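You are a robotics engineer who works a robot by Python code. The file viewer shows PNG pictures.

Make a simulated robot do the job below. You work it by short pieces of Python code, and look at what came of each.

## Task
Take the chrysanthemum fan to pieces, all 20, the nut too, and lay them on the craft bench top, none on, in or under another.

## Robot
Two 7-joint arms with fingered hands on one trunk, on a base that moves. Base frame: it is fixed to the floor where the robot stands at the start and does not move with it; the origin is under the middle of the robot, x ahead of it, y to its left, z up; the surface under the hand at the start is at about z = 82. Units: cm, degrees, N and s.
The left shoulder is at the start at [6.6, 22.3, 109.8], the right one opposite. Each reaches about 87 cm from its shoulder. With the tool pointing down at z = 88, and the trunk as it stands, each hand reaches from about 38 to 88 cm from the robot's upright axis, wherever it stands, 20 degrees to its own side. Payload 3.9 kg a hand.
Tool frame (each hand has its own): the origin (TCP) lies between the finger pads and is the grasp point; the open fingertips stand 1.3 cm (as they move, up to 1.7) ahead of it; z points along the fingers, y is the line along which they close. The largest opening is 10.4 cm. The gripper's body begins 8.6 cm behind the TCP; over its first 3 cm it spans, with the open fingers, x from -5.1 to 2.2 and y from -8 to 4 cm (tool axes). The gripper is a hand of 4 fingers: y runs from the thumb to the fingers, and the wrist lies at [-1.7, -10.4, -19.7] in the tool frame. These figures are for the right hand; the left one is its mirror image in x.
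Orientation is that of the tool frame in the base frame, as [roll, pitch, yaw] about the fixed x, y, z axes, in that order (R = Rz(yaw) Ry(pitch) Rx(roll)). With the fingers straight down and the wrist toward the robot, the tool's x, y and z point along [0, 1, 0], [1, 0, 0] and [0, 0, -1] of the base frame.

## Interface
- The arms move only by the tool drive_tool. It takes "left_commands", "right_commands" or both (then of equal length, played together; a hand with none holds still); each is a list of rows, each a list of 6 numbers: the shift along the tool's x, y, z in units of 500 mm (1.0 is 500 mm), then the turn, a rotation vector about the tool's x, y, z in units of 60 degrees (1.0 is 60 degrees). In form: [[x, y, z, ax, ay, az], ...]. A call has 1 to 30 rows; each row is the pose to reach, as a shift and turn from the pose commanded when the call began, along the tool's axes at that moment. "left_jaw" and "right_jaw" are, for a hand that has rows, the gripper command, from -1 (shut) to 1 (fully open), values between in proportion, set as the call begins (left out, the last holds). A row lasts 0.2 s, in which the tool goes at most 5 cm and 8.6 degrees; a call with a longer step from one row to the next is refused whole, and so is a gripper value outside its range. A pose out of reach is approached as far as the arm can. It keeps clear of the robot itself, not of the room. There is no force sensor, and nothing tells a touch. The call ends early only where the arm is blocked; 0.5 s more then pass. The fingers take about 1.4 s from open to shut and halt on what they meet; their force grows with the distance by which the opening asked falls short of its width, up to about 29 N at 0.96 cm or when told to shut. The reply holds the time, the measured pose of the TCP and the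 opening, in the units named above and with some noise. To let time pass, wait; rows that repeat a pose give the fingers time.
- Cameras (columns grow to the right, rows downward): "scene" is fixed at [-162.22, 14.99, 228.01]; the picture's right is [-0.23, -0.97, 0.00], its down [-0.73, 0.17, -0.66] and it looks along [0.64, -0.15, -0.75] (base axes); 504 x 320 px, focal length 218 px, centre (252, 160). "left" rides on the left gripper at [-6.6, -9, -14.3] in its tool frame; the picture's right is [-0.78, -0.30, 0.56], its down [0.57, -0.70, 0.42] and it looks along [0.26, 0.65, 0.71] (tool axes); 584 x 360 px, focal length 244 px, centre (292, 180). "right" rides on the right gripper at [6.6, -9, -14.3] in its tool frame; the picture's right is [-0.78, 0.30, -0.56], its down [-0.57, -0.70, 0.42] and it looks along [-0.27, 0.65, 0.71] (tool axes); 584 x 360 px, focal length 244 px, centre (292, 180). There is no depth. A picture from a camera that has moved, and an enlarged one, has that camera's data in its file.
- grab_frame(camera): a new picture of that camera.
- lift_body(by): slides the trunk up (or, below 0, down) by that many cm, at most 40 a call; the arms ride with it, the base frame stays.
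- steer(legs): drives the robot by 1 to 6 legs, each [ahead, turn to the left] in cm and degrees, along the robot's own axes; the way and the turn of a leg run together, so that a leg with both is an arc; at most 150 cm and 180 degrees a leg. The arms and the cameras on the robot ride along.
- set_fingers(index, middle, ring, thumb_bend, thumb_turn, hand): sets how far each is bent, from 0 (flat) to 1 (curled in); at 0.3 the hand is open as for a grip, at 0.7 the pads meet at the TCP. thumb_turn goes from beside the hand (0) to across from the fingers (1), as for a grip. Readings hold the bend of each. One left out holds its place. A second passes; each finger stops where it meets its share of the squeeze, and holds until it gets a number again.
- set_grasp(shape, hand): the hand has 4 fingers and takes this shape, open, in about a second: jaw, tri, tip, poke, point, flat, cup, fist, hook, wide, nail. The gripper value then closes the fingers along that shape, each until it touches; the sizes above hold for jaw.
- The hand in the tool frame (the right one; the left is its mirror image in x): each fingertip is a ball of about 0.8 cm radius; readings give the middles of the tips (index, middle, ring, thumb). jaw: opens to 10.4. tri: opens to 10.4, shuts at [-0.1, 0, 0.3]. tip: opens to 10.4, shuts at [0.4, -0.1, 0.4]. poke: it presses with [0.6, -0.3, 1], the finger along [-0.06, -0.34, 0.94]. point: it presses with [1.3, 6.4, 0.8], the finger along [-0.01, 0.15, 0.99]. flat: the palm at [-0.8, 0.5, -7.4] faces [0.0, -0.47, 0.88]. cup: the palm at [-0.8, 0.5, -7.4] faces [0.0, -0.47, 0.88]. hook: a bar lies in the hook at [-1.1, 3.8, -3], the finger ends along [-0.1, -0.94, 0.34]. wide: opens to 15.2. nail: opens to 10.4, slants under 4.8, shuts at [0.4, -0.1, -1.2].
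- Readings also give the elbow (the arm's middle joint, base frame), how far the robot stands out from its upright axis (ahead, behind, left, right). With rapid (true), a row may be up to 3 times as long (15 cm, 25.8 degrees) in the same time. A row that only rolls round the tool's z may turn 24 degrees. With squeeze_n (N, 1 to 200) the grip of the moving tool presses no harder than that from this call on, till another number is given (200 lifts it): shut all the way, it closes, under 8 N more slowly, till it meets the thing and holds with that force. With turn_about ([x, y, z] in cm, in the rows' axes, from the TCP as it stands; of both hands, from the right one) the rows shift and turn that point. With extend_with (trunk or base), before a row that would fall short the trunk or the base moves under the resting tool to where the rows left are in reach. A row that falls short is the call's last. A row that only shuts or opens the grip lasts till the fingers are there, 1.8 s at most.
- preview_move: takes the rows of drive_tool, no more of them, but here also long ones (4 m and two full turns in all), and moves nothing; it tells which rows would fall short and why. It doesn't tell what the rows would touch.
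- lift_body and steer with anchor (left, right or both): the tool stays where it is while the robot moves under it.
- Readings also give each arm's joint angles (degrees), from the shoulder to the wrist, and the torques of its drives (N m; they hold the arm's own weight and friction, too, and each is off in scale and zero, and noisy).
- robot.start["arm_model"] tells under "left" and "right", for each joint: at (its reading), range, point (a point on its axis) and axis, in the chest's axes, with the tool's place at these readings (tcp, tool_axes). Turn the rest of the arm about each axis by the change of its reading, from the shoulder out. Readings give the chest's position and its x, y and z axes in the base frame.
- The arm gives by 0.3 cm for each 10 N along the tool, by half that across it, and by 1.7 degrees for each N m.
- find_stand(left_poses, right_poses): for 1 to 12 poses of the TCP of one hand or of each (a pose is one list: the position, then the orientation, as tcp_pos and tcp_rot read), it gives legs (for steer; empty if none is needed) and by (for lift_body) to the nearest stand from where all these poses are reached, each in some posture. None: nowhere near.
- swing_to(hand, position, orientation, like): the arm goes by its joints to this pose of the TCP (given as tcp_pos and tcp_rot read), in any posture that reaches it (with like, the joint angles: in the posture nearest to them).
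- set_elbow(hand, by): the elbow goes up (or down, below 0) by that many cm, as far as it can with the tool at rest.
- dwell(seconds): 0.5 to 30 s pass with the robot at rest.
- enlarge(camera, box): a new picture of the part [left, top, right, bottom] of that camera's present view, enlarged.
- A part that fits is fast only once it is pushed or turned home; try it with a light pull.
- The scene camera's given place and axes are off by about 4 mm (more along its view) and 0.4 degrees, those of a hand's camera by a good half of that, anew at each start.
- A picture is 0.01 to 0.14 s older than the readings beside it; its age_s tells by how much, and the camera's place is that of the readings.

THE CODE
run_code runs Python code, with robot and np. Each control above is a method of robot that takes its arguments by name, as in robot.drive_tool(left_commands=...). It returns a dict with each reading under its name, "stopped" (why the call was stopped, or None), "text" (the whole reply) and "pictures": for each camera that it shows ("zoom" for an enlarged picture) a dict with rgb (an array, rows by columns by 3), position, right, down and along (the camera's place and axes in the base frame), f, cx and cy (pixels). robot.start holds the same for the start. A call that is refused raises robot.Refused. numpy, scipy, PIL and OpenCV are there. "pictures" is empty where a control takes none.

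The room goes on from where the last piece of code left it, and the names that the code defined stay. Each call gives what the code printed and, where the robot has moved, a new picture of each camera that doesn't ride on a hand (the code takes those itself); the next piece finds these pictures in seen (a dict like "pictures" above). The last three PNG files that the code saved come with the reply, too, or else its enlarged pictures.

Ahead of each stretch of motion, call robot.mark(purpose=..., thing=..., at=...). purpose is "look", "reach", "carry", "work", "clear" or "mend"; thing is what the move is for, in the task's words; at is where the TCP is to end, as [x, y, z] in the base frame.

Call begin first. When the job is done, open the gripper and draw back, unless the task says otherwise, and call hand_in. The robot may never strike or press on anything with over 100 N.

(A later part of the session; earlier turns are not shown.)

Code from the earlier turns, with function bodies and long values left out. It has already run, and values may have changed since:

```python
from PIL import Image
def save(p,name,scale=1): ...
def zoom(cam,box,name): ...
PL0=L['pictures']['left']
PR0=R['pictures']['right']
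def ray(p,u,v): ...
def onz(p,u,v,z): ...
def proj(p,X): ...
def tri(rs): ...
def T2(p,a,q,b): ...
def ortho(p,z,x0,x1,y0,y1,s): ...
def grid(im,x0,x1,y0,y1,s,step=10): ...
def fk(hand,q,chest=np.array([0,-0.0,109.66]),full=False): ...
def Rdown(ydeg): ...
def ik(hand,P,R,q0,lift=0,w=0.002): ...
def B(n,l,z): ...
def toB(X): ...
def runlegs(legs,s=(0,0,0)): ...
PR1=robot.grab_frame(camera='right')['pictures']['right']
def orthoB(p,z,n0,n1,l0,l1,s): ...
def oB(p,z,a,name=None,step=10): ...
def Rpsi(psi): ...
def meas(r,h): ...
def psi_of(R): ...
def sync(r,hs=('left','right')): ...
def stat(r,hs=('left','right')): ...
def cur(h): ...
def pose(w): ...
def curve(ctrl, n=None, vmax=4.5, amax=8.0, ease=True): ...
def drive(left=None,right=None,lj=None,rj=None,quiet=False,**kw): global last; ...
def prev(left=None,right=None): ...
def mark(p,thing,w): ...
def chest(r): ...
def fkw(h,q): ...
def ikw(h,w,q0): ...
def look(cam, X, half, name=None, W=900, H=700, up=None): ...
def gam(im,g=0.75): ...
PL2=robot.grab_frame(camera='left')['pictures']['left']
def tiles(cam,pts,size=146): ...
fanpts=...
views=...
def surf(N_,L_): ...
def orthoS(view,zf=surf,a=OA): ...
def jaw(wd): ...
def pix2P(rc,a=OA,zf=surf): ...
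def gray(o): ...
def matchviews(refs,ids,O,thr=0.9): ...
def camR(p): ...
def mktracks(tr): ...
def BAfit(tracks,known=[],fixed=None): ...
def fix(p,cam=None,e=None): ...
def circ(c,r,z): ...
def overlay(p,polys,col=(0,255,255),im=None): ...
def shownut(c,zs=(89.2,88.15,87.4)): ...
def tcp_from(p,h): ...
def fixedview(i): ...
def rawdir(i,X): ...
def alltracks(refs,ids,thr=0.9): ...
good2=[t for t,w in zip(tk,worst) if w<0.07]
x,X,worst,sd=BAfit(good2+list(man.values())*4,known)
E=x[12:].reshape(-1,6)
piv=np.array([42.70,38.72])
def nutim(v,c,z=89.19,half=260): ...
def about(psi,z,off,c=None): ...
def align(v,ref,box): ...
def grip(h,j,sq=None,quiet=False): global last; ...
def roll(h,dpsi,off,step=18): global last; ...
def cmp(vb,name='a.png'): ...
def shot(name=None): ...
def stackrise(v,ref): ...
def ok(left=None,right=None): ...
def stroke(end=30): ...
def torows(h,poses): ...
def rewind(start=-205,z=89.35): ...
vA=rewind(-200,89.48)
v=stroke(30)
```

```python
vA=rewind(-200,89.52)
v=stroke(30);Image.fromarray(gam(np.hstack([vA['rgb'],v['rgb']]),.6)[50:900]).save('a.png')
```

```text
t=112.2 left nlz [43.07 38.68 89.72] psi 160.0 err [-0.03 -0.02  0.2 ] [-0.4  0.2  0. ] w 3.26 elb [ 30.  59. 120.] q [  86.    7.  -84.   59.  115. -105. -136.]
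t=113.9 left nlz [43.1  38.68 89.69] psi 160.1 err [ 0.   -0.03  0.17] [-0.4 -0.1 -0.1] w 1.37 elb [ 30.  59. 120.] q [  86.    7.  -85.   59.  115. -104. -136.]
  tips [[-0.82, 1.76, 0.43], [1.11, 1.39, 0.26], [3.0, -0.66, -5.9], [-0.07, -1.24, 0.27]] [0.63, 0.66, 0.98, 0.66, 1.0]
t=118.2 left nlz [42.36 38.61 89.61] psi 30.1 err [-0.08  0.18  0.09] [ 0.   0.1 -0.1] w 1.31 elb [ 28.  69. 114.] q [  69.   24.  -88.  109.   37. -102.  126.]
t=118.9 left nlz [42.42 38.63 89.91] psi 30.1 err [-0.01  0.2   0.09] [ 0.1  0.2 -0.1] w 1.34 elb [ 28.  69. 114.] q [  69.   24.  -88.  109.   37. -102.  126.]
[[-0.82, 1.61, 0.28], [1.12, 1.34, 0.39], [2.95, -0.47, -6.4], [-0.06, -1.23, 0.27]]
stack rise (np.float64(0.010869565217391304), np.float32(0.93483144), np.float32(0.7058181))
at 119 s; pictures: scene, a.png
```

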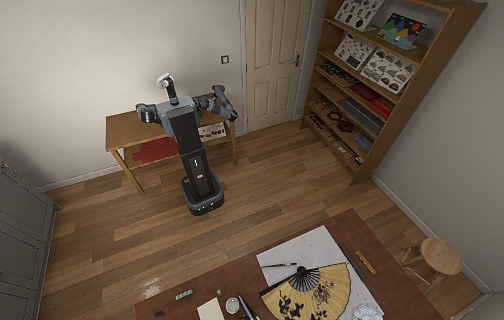

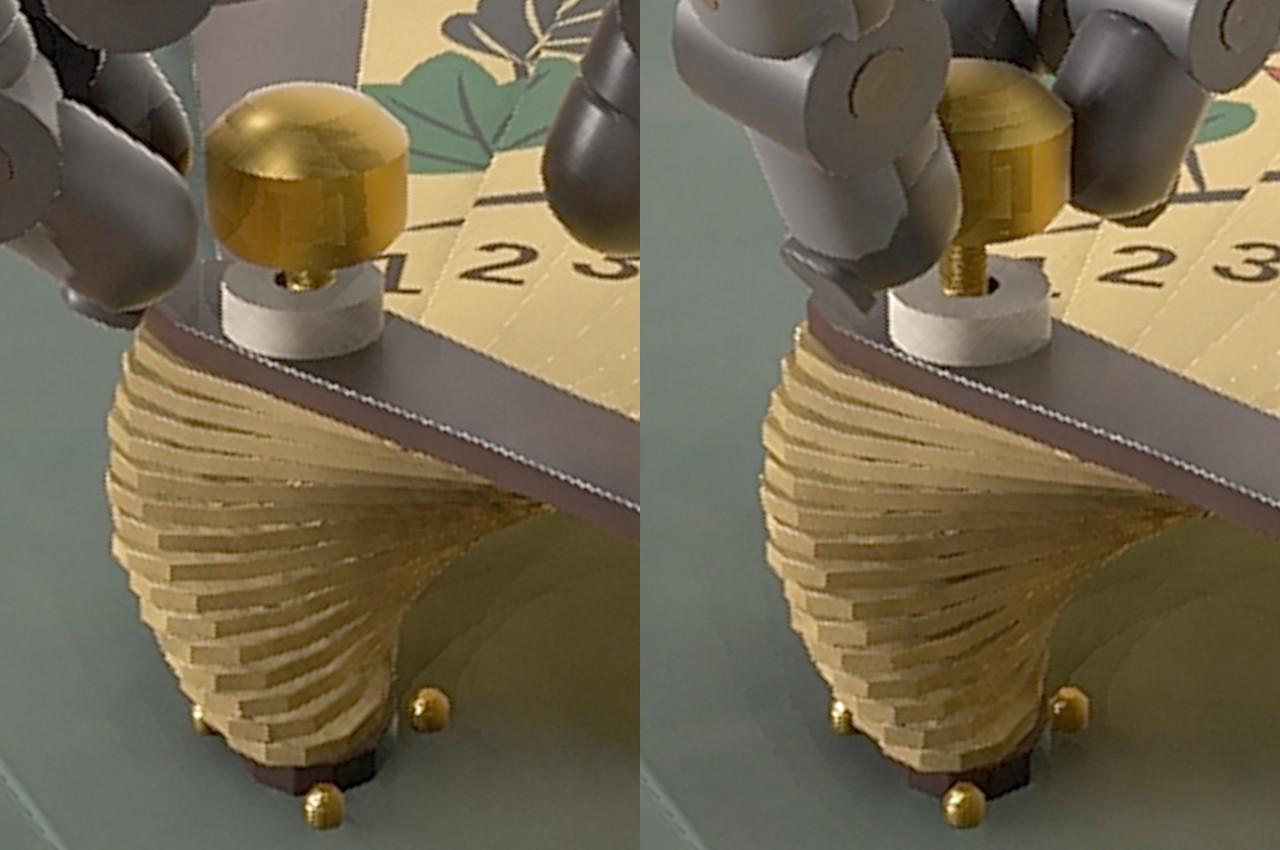

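```python
nutslot=[58,68,83.2]
mark('carry','the nut',nutslot)
c=cur('left');r=drive(left=[c+[0,0,d,0] for d in (0.3,0.8,1.5)]);print(r['left_fingertips'])
v=look('right',B(*piv,88),4,'a.png',800,1000);vc=look('left',B(*piv,89.5),3.5,'b.png',800,800)
```

```text
t=119.7 left nlz [42.49 38.48 91.3 ] psi 30.1 err [ 0.06  0.06 -0.02] [ 0.1  0.1 -0.1] w 1.34 elb [ 29.  69. 114.] q [  70.   24.  -86.  110.   38. -104.  125.]
[[-0.82, 1.61, 0.28], [1.12, 1.34, 0.39], [2.95, -0.47, -6.4], [-0.06, -1.23, 0.27]]
at 120 s; pictures: scene, a.png, b.png
```

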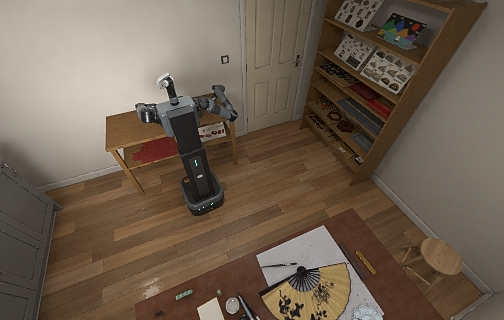

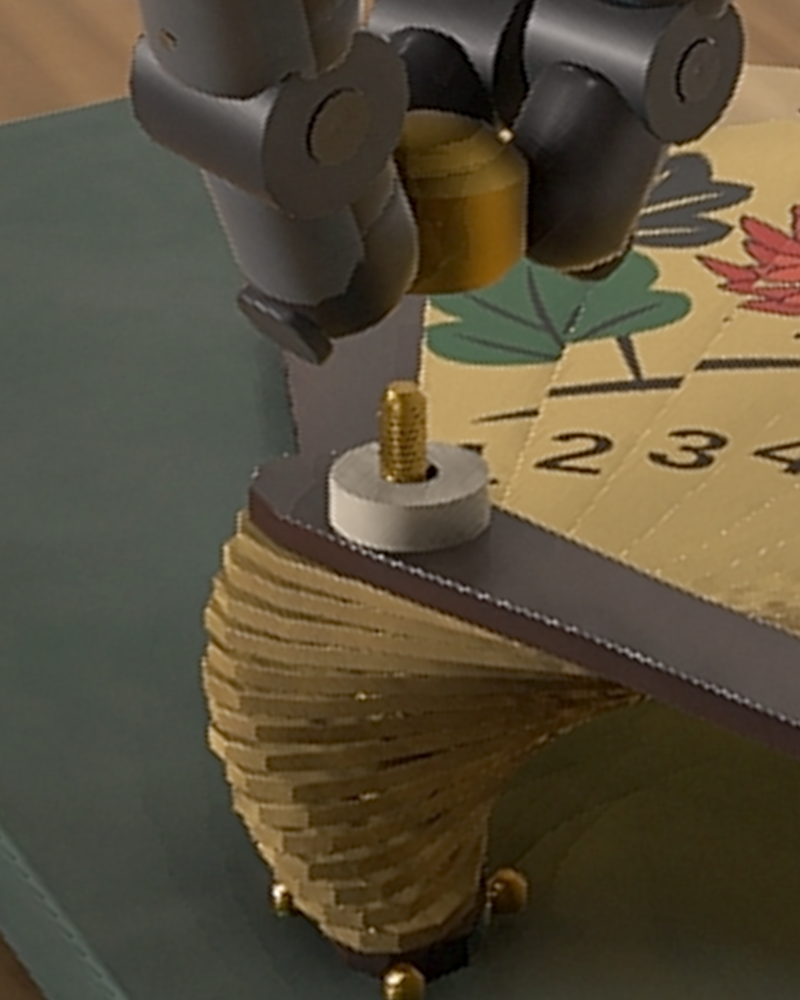

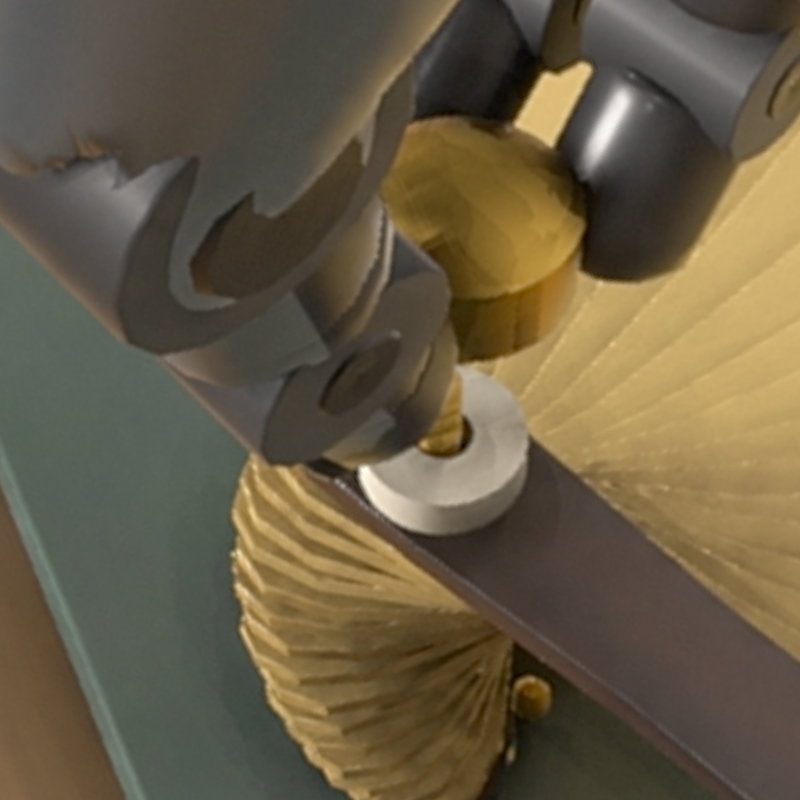

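```python
c3=tri([ray(fix(PR0,'right',E[1]),586/2,404/2),ray(fix(PR1,'right',E[2]),891/2,630/2),ray(fix(PL2,'left',E[4]),504/2,124/2)]);print(toB(c3[0]),c3[1])
v=look('right',B(41,17,82.6),3.5,None,900,700)
p=fix(v);Image.fromarray(gam(v['rgb'],.6)).save('a.png');vB=v
vC=look('left',B(39.3,40,82.6),3,None,900,700);Image.fromarray(gam(vC['rgb'],.6)).save('b.png')
```

```text
[ 81.21 -16.83  81.33] [np.float64(0.13497732248816416), np.float64(0.15735096869872903), np.float64(0.2875291998865593)]
at 120 s; pictures: a.png, b.png
```

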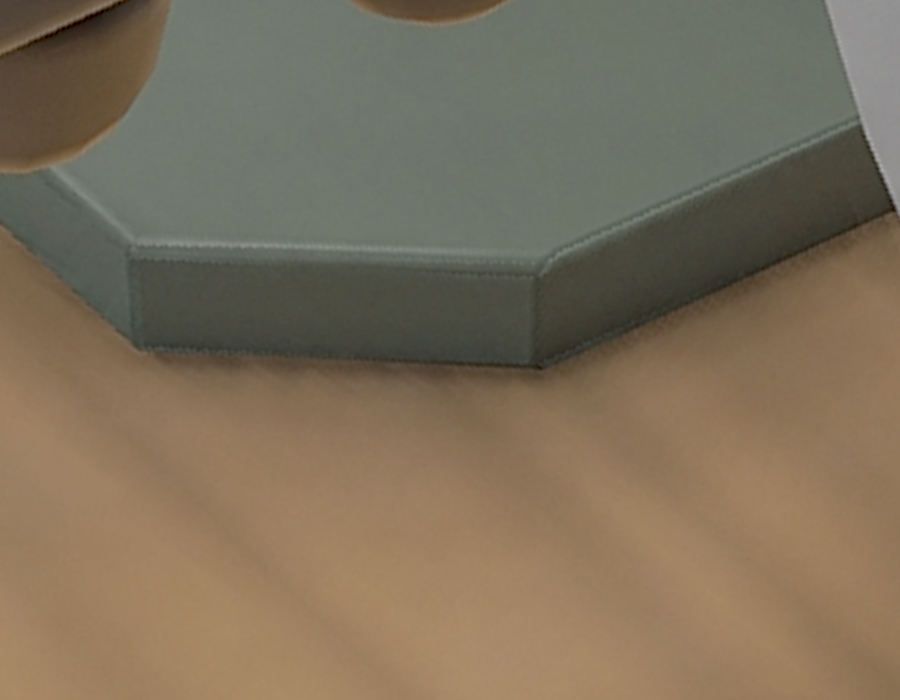

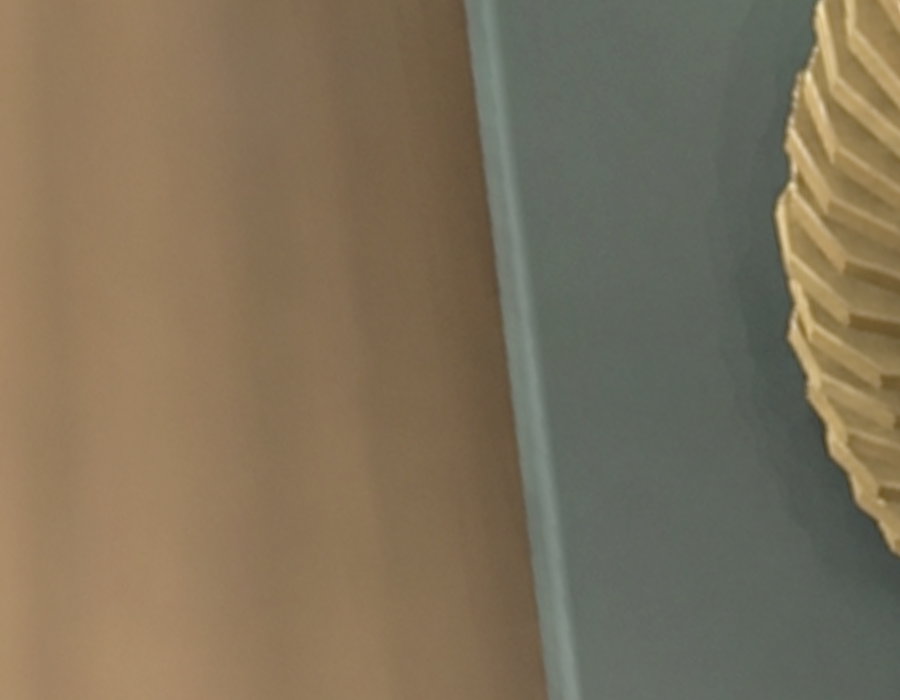

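```python
p=fix(vB)
def vert(p,top,bot,ztop):
    T=onz(p,*top,ztop);o,d=ray(p,*bot);t=((T-o)[:2]@d[:2])/(d[:2]@d[:2]);return toB(T),(o+t*d)[2]
for zt in (83.0,83.1): print(vert(p,(537,262),(540,368),zt),vert(p,(133,244),(140,351),zt))
# same corner in the first left view and the later one
for pp,i,uv in ((PL0,0,(1124/2,308/2)),(PL2,4,(786/2,214/2))):
    X_,e_=tri([ray(p,133,244),ray(fix(pp,'left',E[i]),*uv)]);print(toB(X_),e_)
Xb=toB(X[:len(good2)]);rad=np.hypot(*(Xb[:,:2]-piv).T);th=np.degrees(np.arctan2(Xb[:,1]-piv[1],Xb[:,0]-piv[0]))
for k in range(1,16):
    a=(8-k)*8.5;m=(np.abs(th-a-0.5)<3)&(rad<19)&(np.array([len(t) for t in good2])>2);m2=(np.abs(th-a)<3)&(rad>20)
    print(k,a,m.sum(),np.round(np.median(Xb[m,2]),2) if m.any() else '', 'step',np.round(np.median(Xb[m2,2]),2) if m2.any() else '')
```

```text
(array([41.53, 16.75, 83.  ]), np.float64(81.78897144095205)) (array([39.25, 18.92, 83.  ]), np.float64(81.77746830250504))
(array([41.47, 16.68, 83.1 ]), np.float64(81.89377931142086)) (array([39.2 , 18.84, 83.1 ]), np.float64(81.88232184126072))
[39.27 18.79 83.15] [np.float64(0.09815042719018498), np.float64(0.09815042719016986)]
[39.42 19.46 82.3 ] [np.float64(0.19006084717359656), np.float64(0.1900608471735993)]
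1 59.5 8 83.9 step 83.85
2 51.0 12 84.12 step 83.92
3 42.5 10 84.34 step 84.1
4 34.0 6 84.59 step 84.32
5 25.5 3 84.85 step 84.54
6 17.0 0  step 
7 8.5 3 85.34 step 
8 0.0 1 85.55 step 
9 -8.5 1 85.84 step 
10 -17.0 5 85.98 step 85.61
11 -25.5 8 86.18 step 86.91
12 -34.0 1 86.4 step 86.14
13 -42.5 4 86.65 step 86.37
14 -51.0 2 86.94 step 86.6
15 -59.5 1 87.17 step 86.84
at 120 s; pictures: none, as the robot has not moved
```

```python
nutslot=[34,56,83.5,-25]
mark('carry','the nut',nutslot)
w=curve([cur('left'),[40,42,94,20],[34,56,93,-25],[34,56,84.3,-25]],vmax=3.5)+[np.array(nutslot)]
assert ok(left=w)
r=drive(left=w)
v=look('right',B(34,56,82.8),3,'a.png',800,600);vc=look('left',B(34,56,82.5),3,'b.png',800,600)
```

```text
t=122.1 left nlz [33.92 56.08 83.52] psi -24.7 err [-0.08  0.08  0.02] [-0.   0.  -0.3] w 1.34 elb [ 13.  90. 120.] q [  56.   76. -104.  134.    1.  -43.   85.]
at 122 s; pictures: scene, a.png, b.png
```

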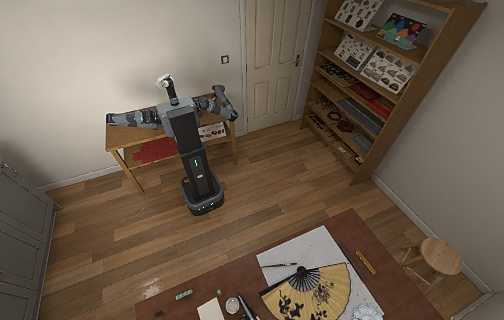

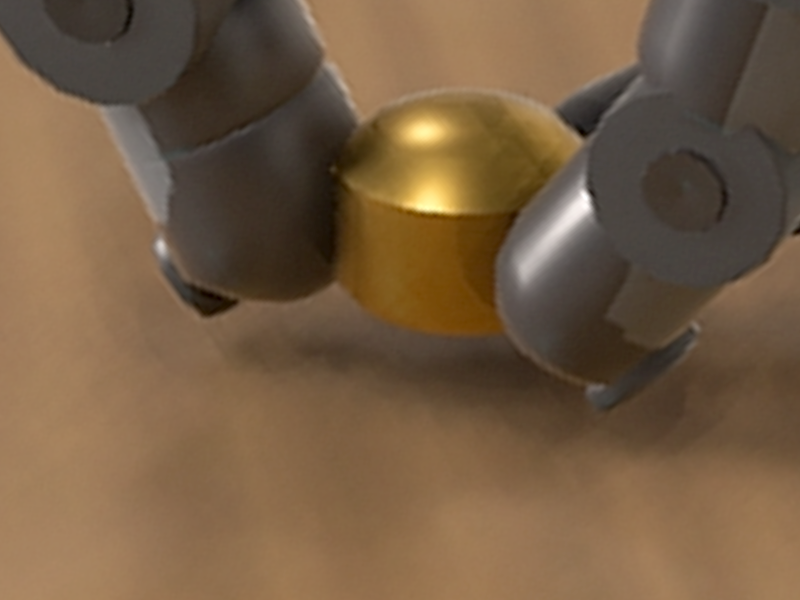

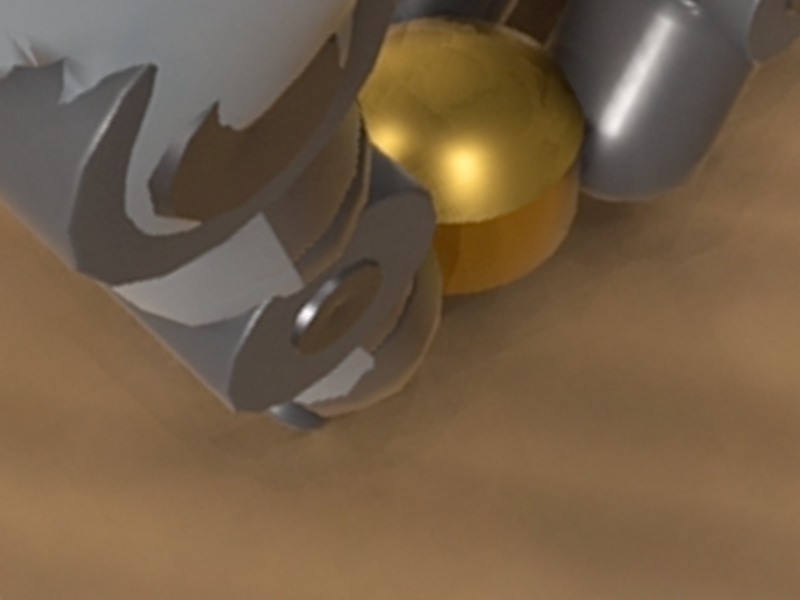

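```python
r=drive(left=[[34,56,83.25,-25]])
va_=look('right',B(34,56,82.8),3,None,600,450)
mark('clear','the nut',[34,56,88])
grip('left',jaw(3.6))
vb_=look('right',B(34,56,82.8),3,None,600,450);vc=look('left',B(34,56,82.5),3,None,600,450)
Image.fromarray(gam(np.vstack([np.hstack([va_['rgb'],vb_['rgb']]),np.hstack([vc['rgb'],vc['rgb']*0])]))).save('a.png')
```

```text
t=122.5 left nlz [34.09 56.14 83.25] psi -24.7 err [0.09 0.14 0.  ] [-0.1  0.  -0.3] w 1.34 elb [ 13.  90. 120.] q [  55.   76. -104.  134.    1.  -43.   85.]
t=124.1 left nlz [34.1  56.14 83.24] psi -24.7 err [ 0.1   0.14 -0.01] [-0.   0.  -0.3] w 3.69 elb [ 13.  90. 119.] q [  55.   76. -104.  134.    1.  -43.   85.]
  tips [[-0.82, 2.6, 0.41], [1.07, 2.64, 0.46], [3.0, -0.65, -5.42], [0.05, -2.74, 0.24]] [0.57, 0.56, 0.95, 0.55, 1.0]
at 124 s; pictures: scene, a.png
```

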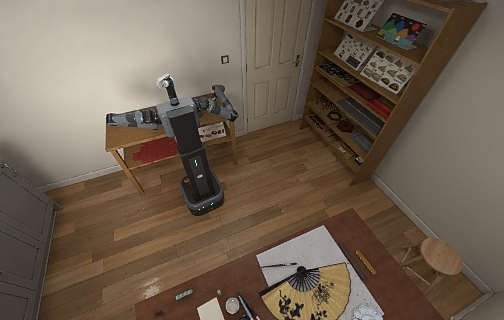

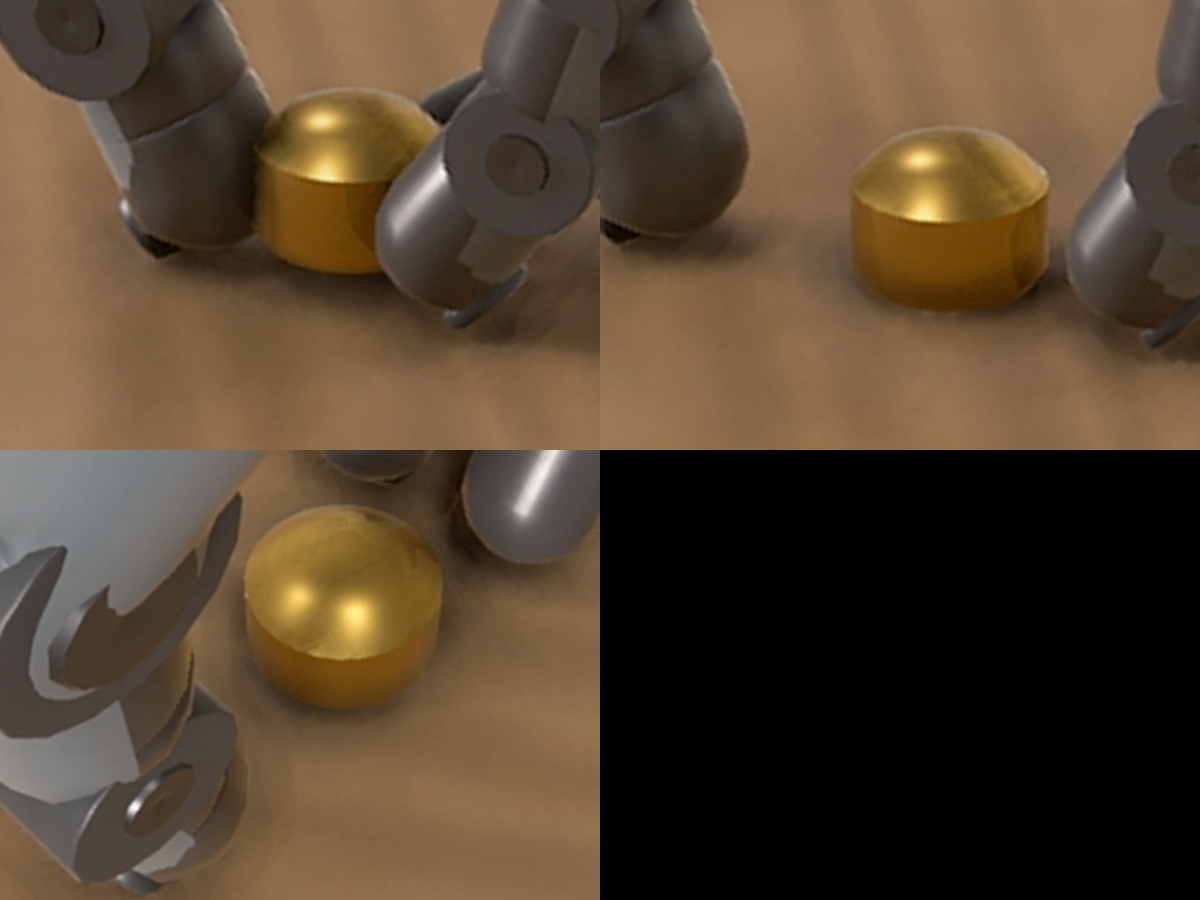

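```python
Xn,e_=tri([ray(fix(vb_),350,185),ray(fix(vc),344,135)]);print(toB(Xn),e_)
mark('reach','the washer',[*piv,88.8])
w=curve([cur('left'),[34,56,92,-25],[40,43,93,-60],[42.6,38.8,92,-68]],vmax=4)
assert ok(left=w)
drive(left=w)
r=robot.set_grasp(shape='nail',hand='left');last=r;print(r['left_fingertips'],r['left_gripper_width'])
r=grip('left',jaw(2.7),5)
v=look('right',B(*piv,90),4,'a.png',900,900);vc=look('left',B(*piv,89.5),4,'b.png',900,900)
```

```text
[34.27 55.88 83.01] [np.float64(0.08487388673710981), np.float64(0.08487388673710328)]
t=126.2 left nlz [42.59 38.84 91.8 ] psi -67.9 err [-0.01  0.04 -0.2 ] [ 0.1  0.1 -0.1] w 3.7 elb [ 27.  77. 129.] q [  94.   47. -109.  117.   64.  -21.   32.]
[[-1.27, 5.4, 0.43], [1.1, -0.34, -4.39], [3.02, -0.61, -5.39], [0.07, -5.92, 0.09]] 9.47
t=129.2 left nlz [42.6  38.88 91.8 ] psi -67.8 err [-0.    0.08 -0.2 ] [ 0.1  0.1 -0.2] w 2.69 elb [ 27.  77. 129.] q [  94.   47. -109.  117.   64.  -21.   32.]
  tips [[-0.9, 1.99, -1.26], [1.09, -0.39, -4.46], [3.02, -0.61, -5.39], [-0.15, -2.23, -1.32]] [0.71, 0.93, 0.95, 0.5, 1.0]
at 129 s; pictures: scene, a.png, b.png
```

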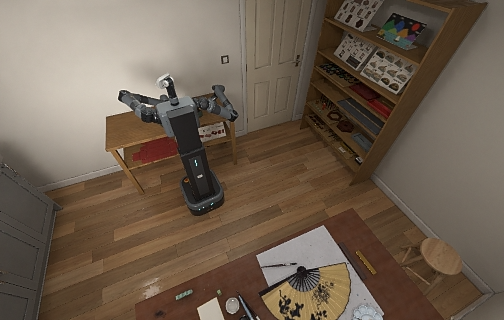

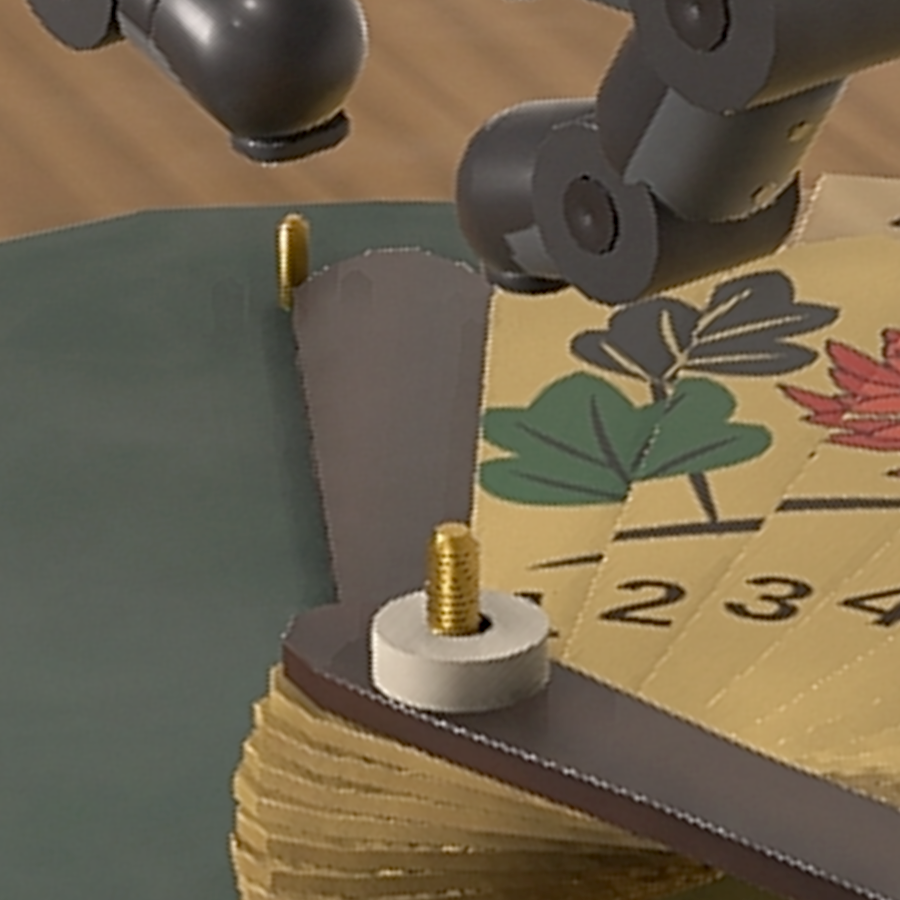

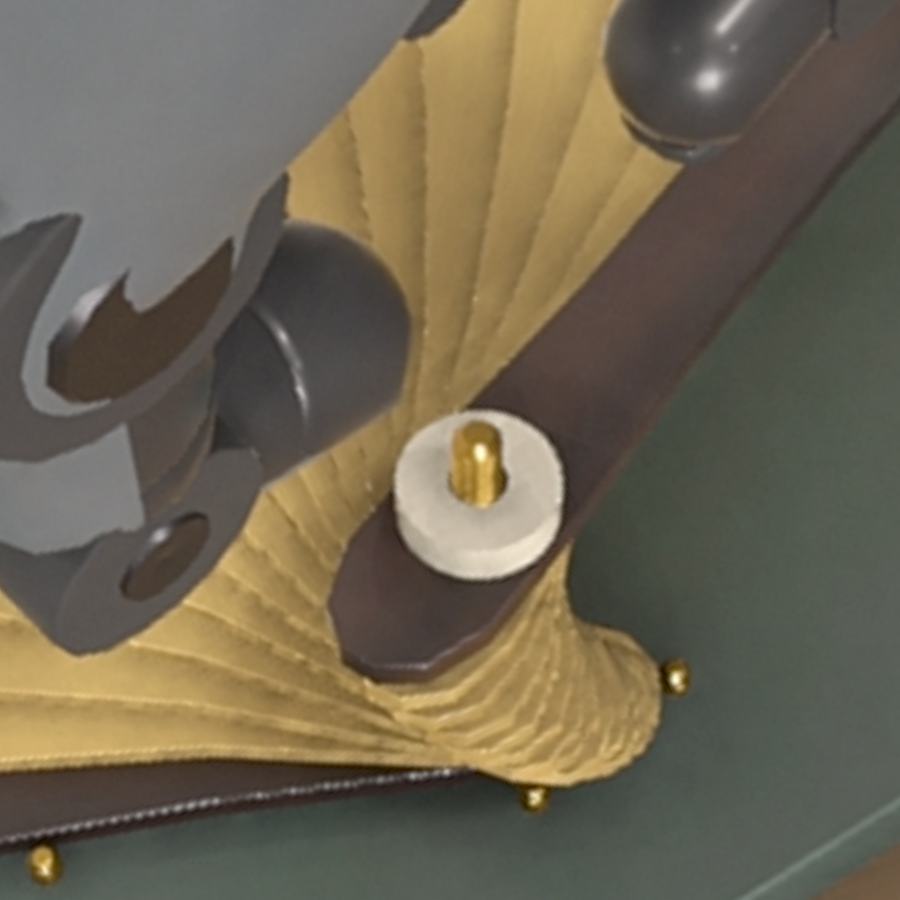

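```python
Xw,e_=tri([ray(fix(v),461,626),ray(fix(vc),479,481)]);print('washer top',toB(Xw),e_)
Xp,e_=tri([ray(fix(v),453,528),ray(fix(vc),477,432)]);print('pin top',toB(Xp),e_)
wc=toB(Xw)[:2];offn=np.array([-0.5,-0.1])
zt=toB(Xw)[2]+0.07-1.28
tgt=about(32,zt,offn,wc);print(tgt)
mark('reach','the washer',tgt)
w=curve([cur('left'),about(0,91.5,offn,wc),about(32,90,offn,wc),about(32,88.3,offn,wc)])+[np.array(about(32,87.5,offn,wc)),np.array(about(32,zt+.15,offn,wc))]
assert ok(left=w)
r=drive(left=w)
v=look('right',B(*piv,88),3,'a.png',900,700);vc=look('left',B(*piv,88),3,'b.png',900,700)
```

```text
washer top [42.7  38.66 88.06] [np.float64(0.1355292786024399), np.float64(0.13552927860243957)]
pin top [42.65 38.72 89.02] [np.float64(0.13626051805890146), np.float64(0.13626051805890274)]
[np.float64(42.516350215862815), np.float64(39.13785392320585), np.float64(86.8539147790928), 32]
t=132.9 left nlz [42.43 39.23 86.97] psi 32.0 err [-0.09  0.09 -0.03] [ 0.1 -0.  -0. ] w 2.69 elb [ 29.  69. 114.] q [ 70.  24. -93. 108.  38. -99. 131.]
at 133 s; pictures: scene, a.png, b.png
```

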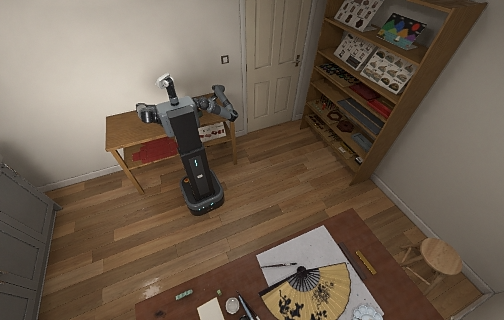

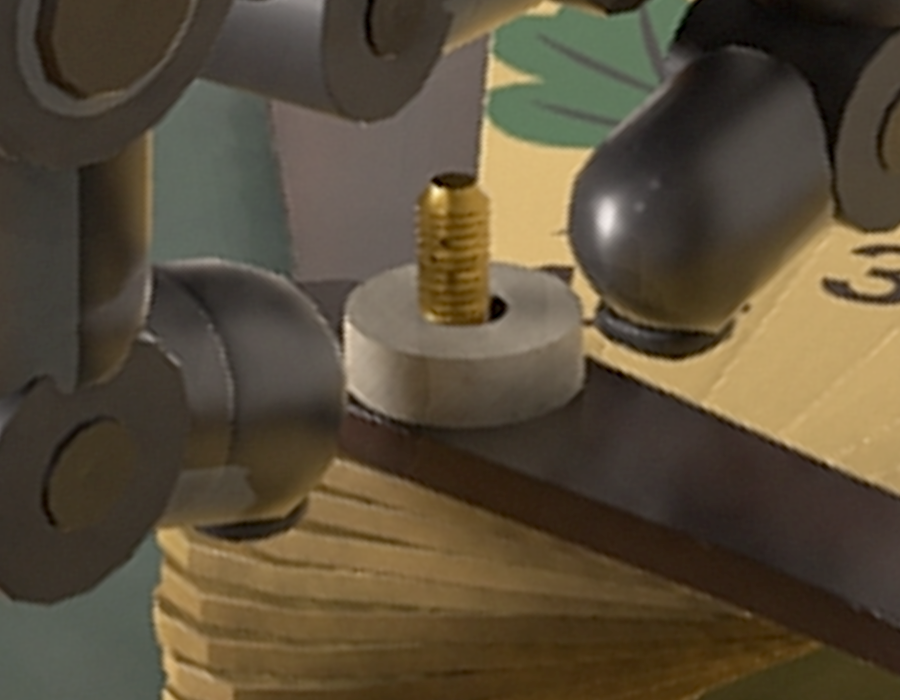

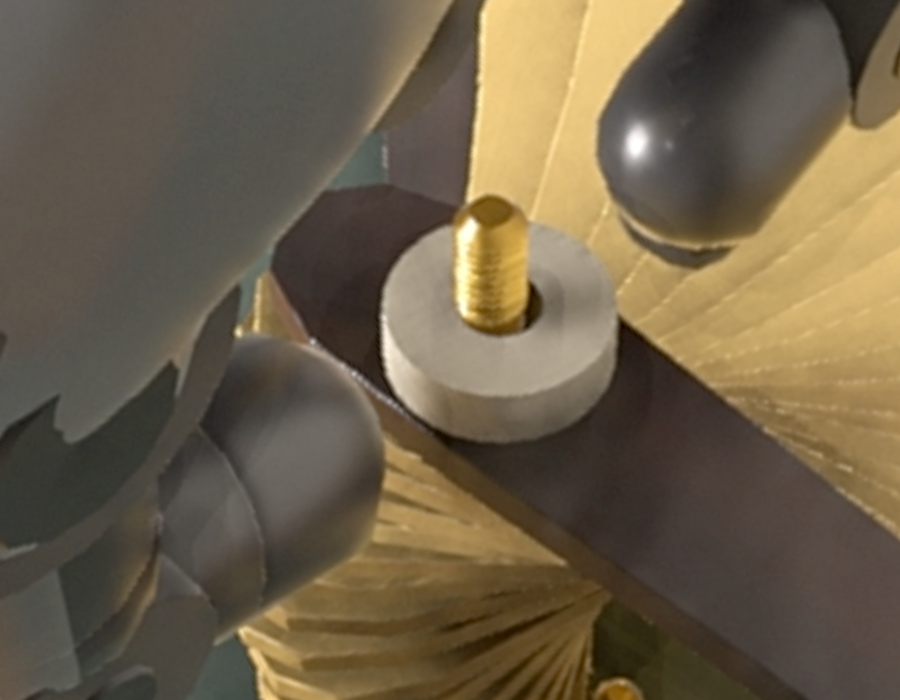

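```python
c=cur('left');c[2]-=0.12;c[0]+=0.05;c[1]-=0.05
drive(left=[c],quiet=True)
r=grip('left',-1,5)
v0=look('right',B(*piv,88),3,None,600,500)
mark('carry','the washer',[34,49,81.7])
r=drive(left=[c+[0,0,d,0] for d in (0.3,0.8,1.5,2.2)]);print(r['left_fingertips'])
v=look('right',B(*piv,89),3,None,600,500);vc=look('left',B(*piv,89.5),3,'b.png',900,700)
Image.fromarray(gam(np.hstack([v0['rgb'],v['rgb']]))).save('a.png')
```

```text
t=134.5 left nlz [42.51 39.2  87.07] psi 32.1 err [-0.05  0.11  0.19] [ 0.2 -0.1 -0.1] w 0.99 elb [ 29.  69. 114.] q [ 70.  24. -93. 107.  38. -98. 130.]
  tips [[-0.8, 0.9, -1.14], [1.1, -0.31, -4.72], [3.03, -0.7, -5.5], [0.07, -1.6, -1.33]] [0.75, 0.94, 0.96, 0.5, 1.0]
t=136.0 left nlz [42.6  39.1  89.13] psi 32.0 err [0.03 0.01 0.05] [ 0.1 -0.  -0. ] w 0.31 elb [ 29.  70. 115.] q [  71.   24.  -90.  110.   40. -101.  130.]
[[-0.82, 0.45, -1.28], [1.11, -0.28, -5.24], [2.99, -0.52, -6.01], [0.03, -1.12, -1.41]]
at 136 s; pictures: scene, b.png, a.png
```

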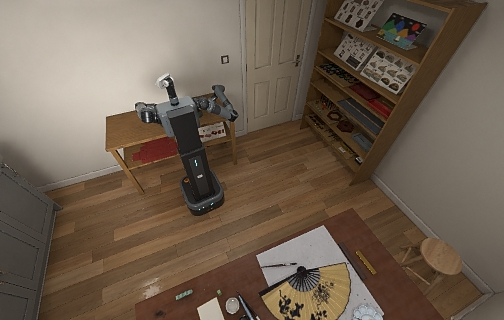

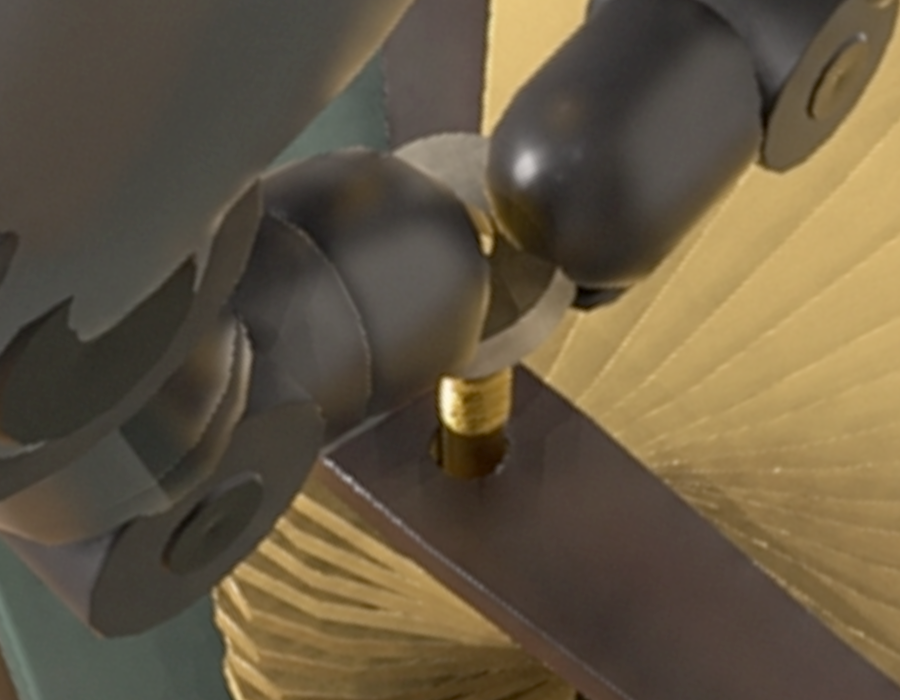

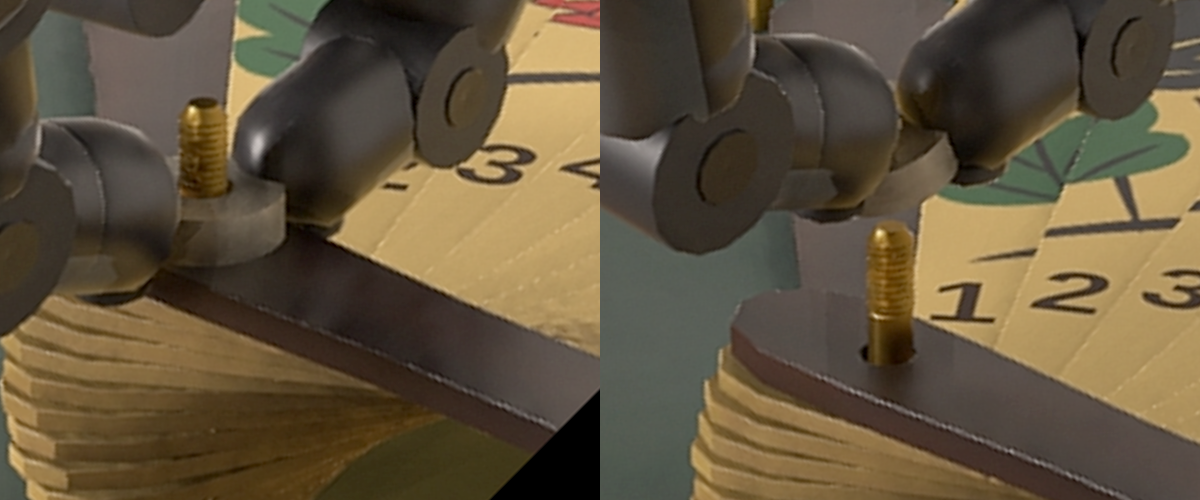

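```python
ws=[33.3,47,81.95,25]
mark('carry','the washer',ws)
w=curve([cur('left'),[37,42,90.5,30],[33.3,47,89,25],[33.3,47,82.7,25]],vmax=2.2)+[np.array(ws)]
assert ok(left=w)
r=drive(left=w);print(r['left_fingertips'])
v=look('right',B(33.3,46.5,83),3,'a.png',900,600);vc=look('left',B(33.3,46.5,82.5),3,'b.png',900,600)
```

```text
t=138.4 left nlz [33.33 47.06 82.  ] psi 25.1 err [0.03 0.06 0.05] [ 0.2  0.2 -0.1] w 0.04 elb [ 25.  77. 113.] q [  64.   38. -106.  127.   22.  -96.  136.]
[[-0.78, 0.42, -1.37], [1.11, -0.31, -5.2], [2.99, -0.52, -6.01], [-0.03, -1.14, -1.34]]
at 138 s; pictures: scene, a.png, b.png
```

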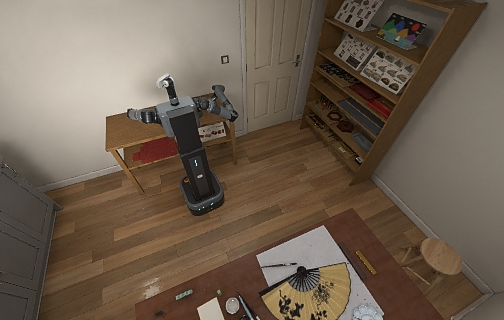

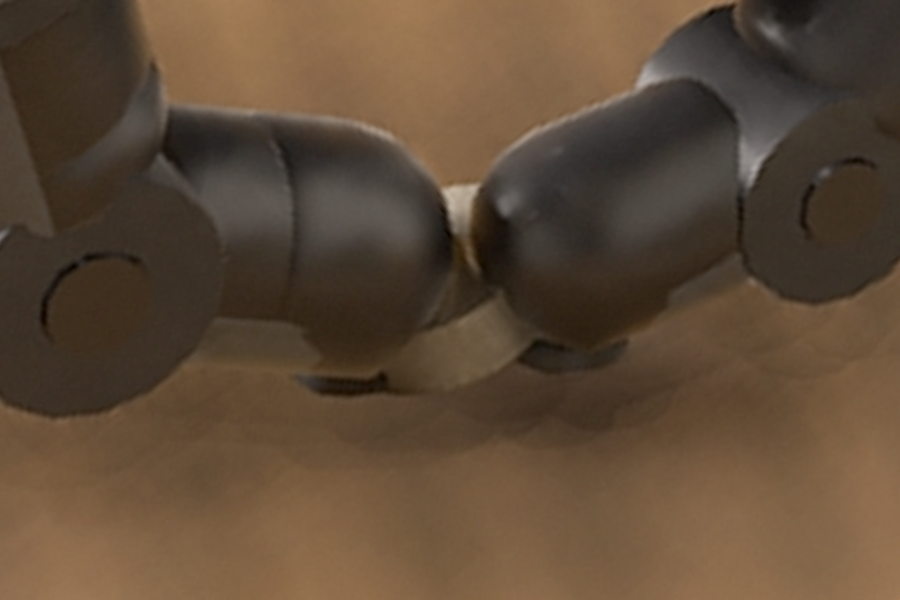

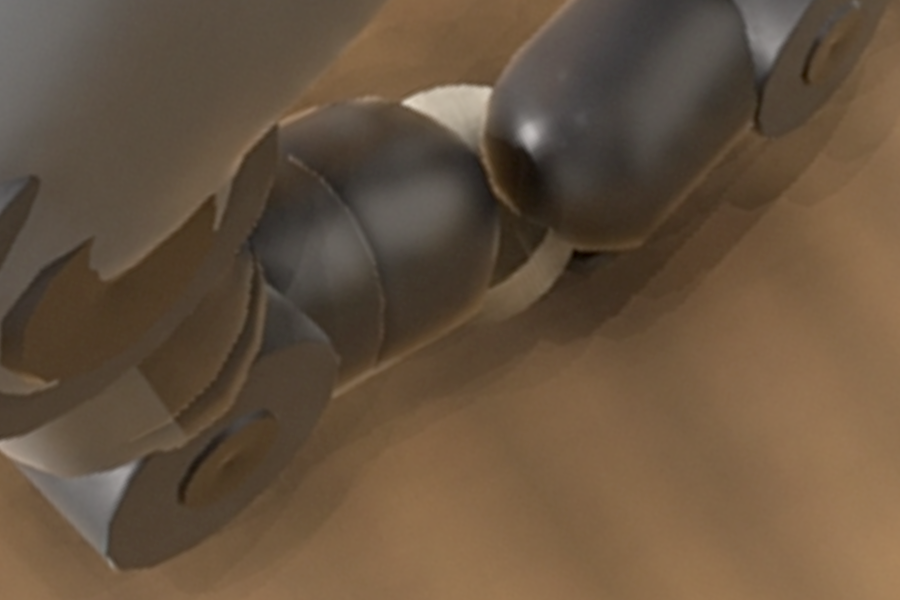

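```python
drive(left=[[33.3,47,81.75,25]])
mark('clear','the washer',[34,60,92])
r=grip('left',jaw(2.6))
v=look('right',B(33.3,46.5,83),3,'a.png',900,600)
```

```text
t=138.9 left nlz [33.31 47.04 81.81] psi 25.1 err [0.01 0.04 0.06] [ 0.2  0.2 -0.1] w 0.04 elb [ 25.  77. 113.] q [  63.   39. -106.  127.   22.  -95.  136.]
t=140.4 left nlz [33.3  47.05 81.82] psi 25.1 err [0.   0.05 0.07] [ 0.2  0.2 -0.1] w 3.19 elb [ 25.  77. 113.] q [  63.   39. -106.  127.   22.  -95.  136.]
  tips [[-0.82, 1.99, -1.17], [1.09, -0.21, -4.61], [3.03, -0.69, -5.48], [0.01, -2.78, -1.25]] [0.71, 0.93, 0.95, 0.46, 1.0]
at 141 s; pictures: scene, a.png
```

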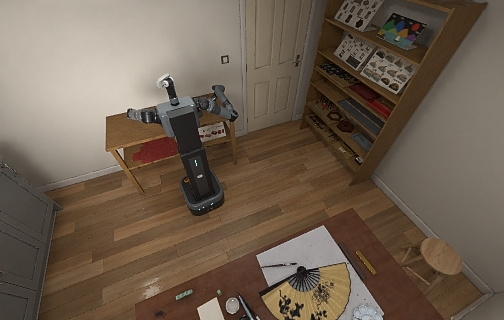

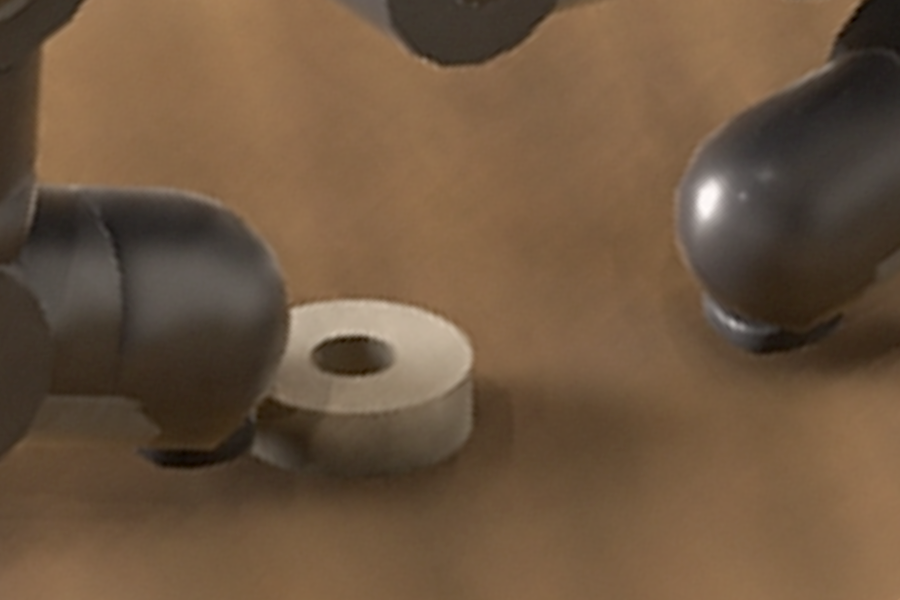

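```python
mark('clear','the washer',[35,62,92])
wl=curve([cur('left'),[33.3,47,90,25],[35,58,93,-30],[35,62,92,-78]])
assert ok(left=wl)
drive(left=wl)
def stickpose(th,rr,z,h='right',skew=15,side=0):
    # TCP pose that puts the pinch centre over the stick at angle th, radius rr; side>0 shifts to the left (+angle)
    a=np.radians(th);c=piv+rr*np.array([np.cos(a),np.sin(a)])+side*np.array([-np.sin(a),np.cos(a)])
    if h=='right': return np.array(about(th+90-skew,z,[0.45,-0.15],c))
    return np.array(about(th-90+skew,z,[-0.45,-0.15],c))
views.append(dict(cam='left',ims=tiles('left',fanpts)))
mark('reach','the top guard',stickpose(-68,11,87))
r=robot.set_grasp(shape='nail',hand='right');last=r
wr=curve([cur('right'),[42,18,96,40],stickpose(-68,11,92)])
assert ok(right=wr)
r=drive(right=wr,rj=jaw(2.6),squeeze_n=200);print(r['right_fingertips'])
views.append(dict(cam='right',ims=tiles('right',fanpts)))
save(views[-1]['ims'][0],'r.png',2);save(robot.grab_frame(camera='left')['pictures']['left'],'l.png',2)
```

```text
t=144.8 left nlz [34.92 61.99 92.02] psi -78.0 err [-0.08 -0.01  0.02] [ 0.2 -0.3  0. ] w 2.68 elb [ 12.  89. 134.] q [ 102.   86. -122.  131.  124.  -27.  -52.]
t=148.2 right nlz [47.09 28.21 91.99] psi 7.3 err [ 0.06  0.12 -0.01] [-0.3  0.  -0.3] w 2.66 elb [12.  6. 98.] q [  8.  32. -27. 127.  11. -85.  39.]
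[[0.89, 2.06, -1.16], [-1.14, -0.51, -4.7], [-2.98, -0.66, -5.42], [0.13, -2.22, -1.24]]
at 148 s; pictures: scene, r.png, l.png
```

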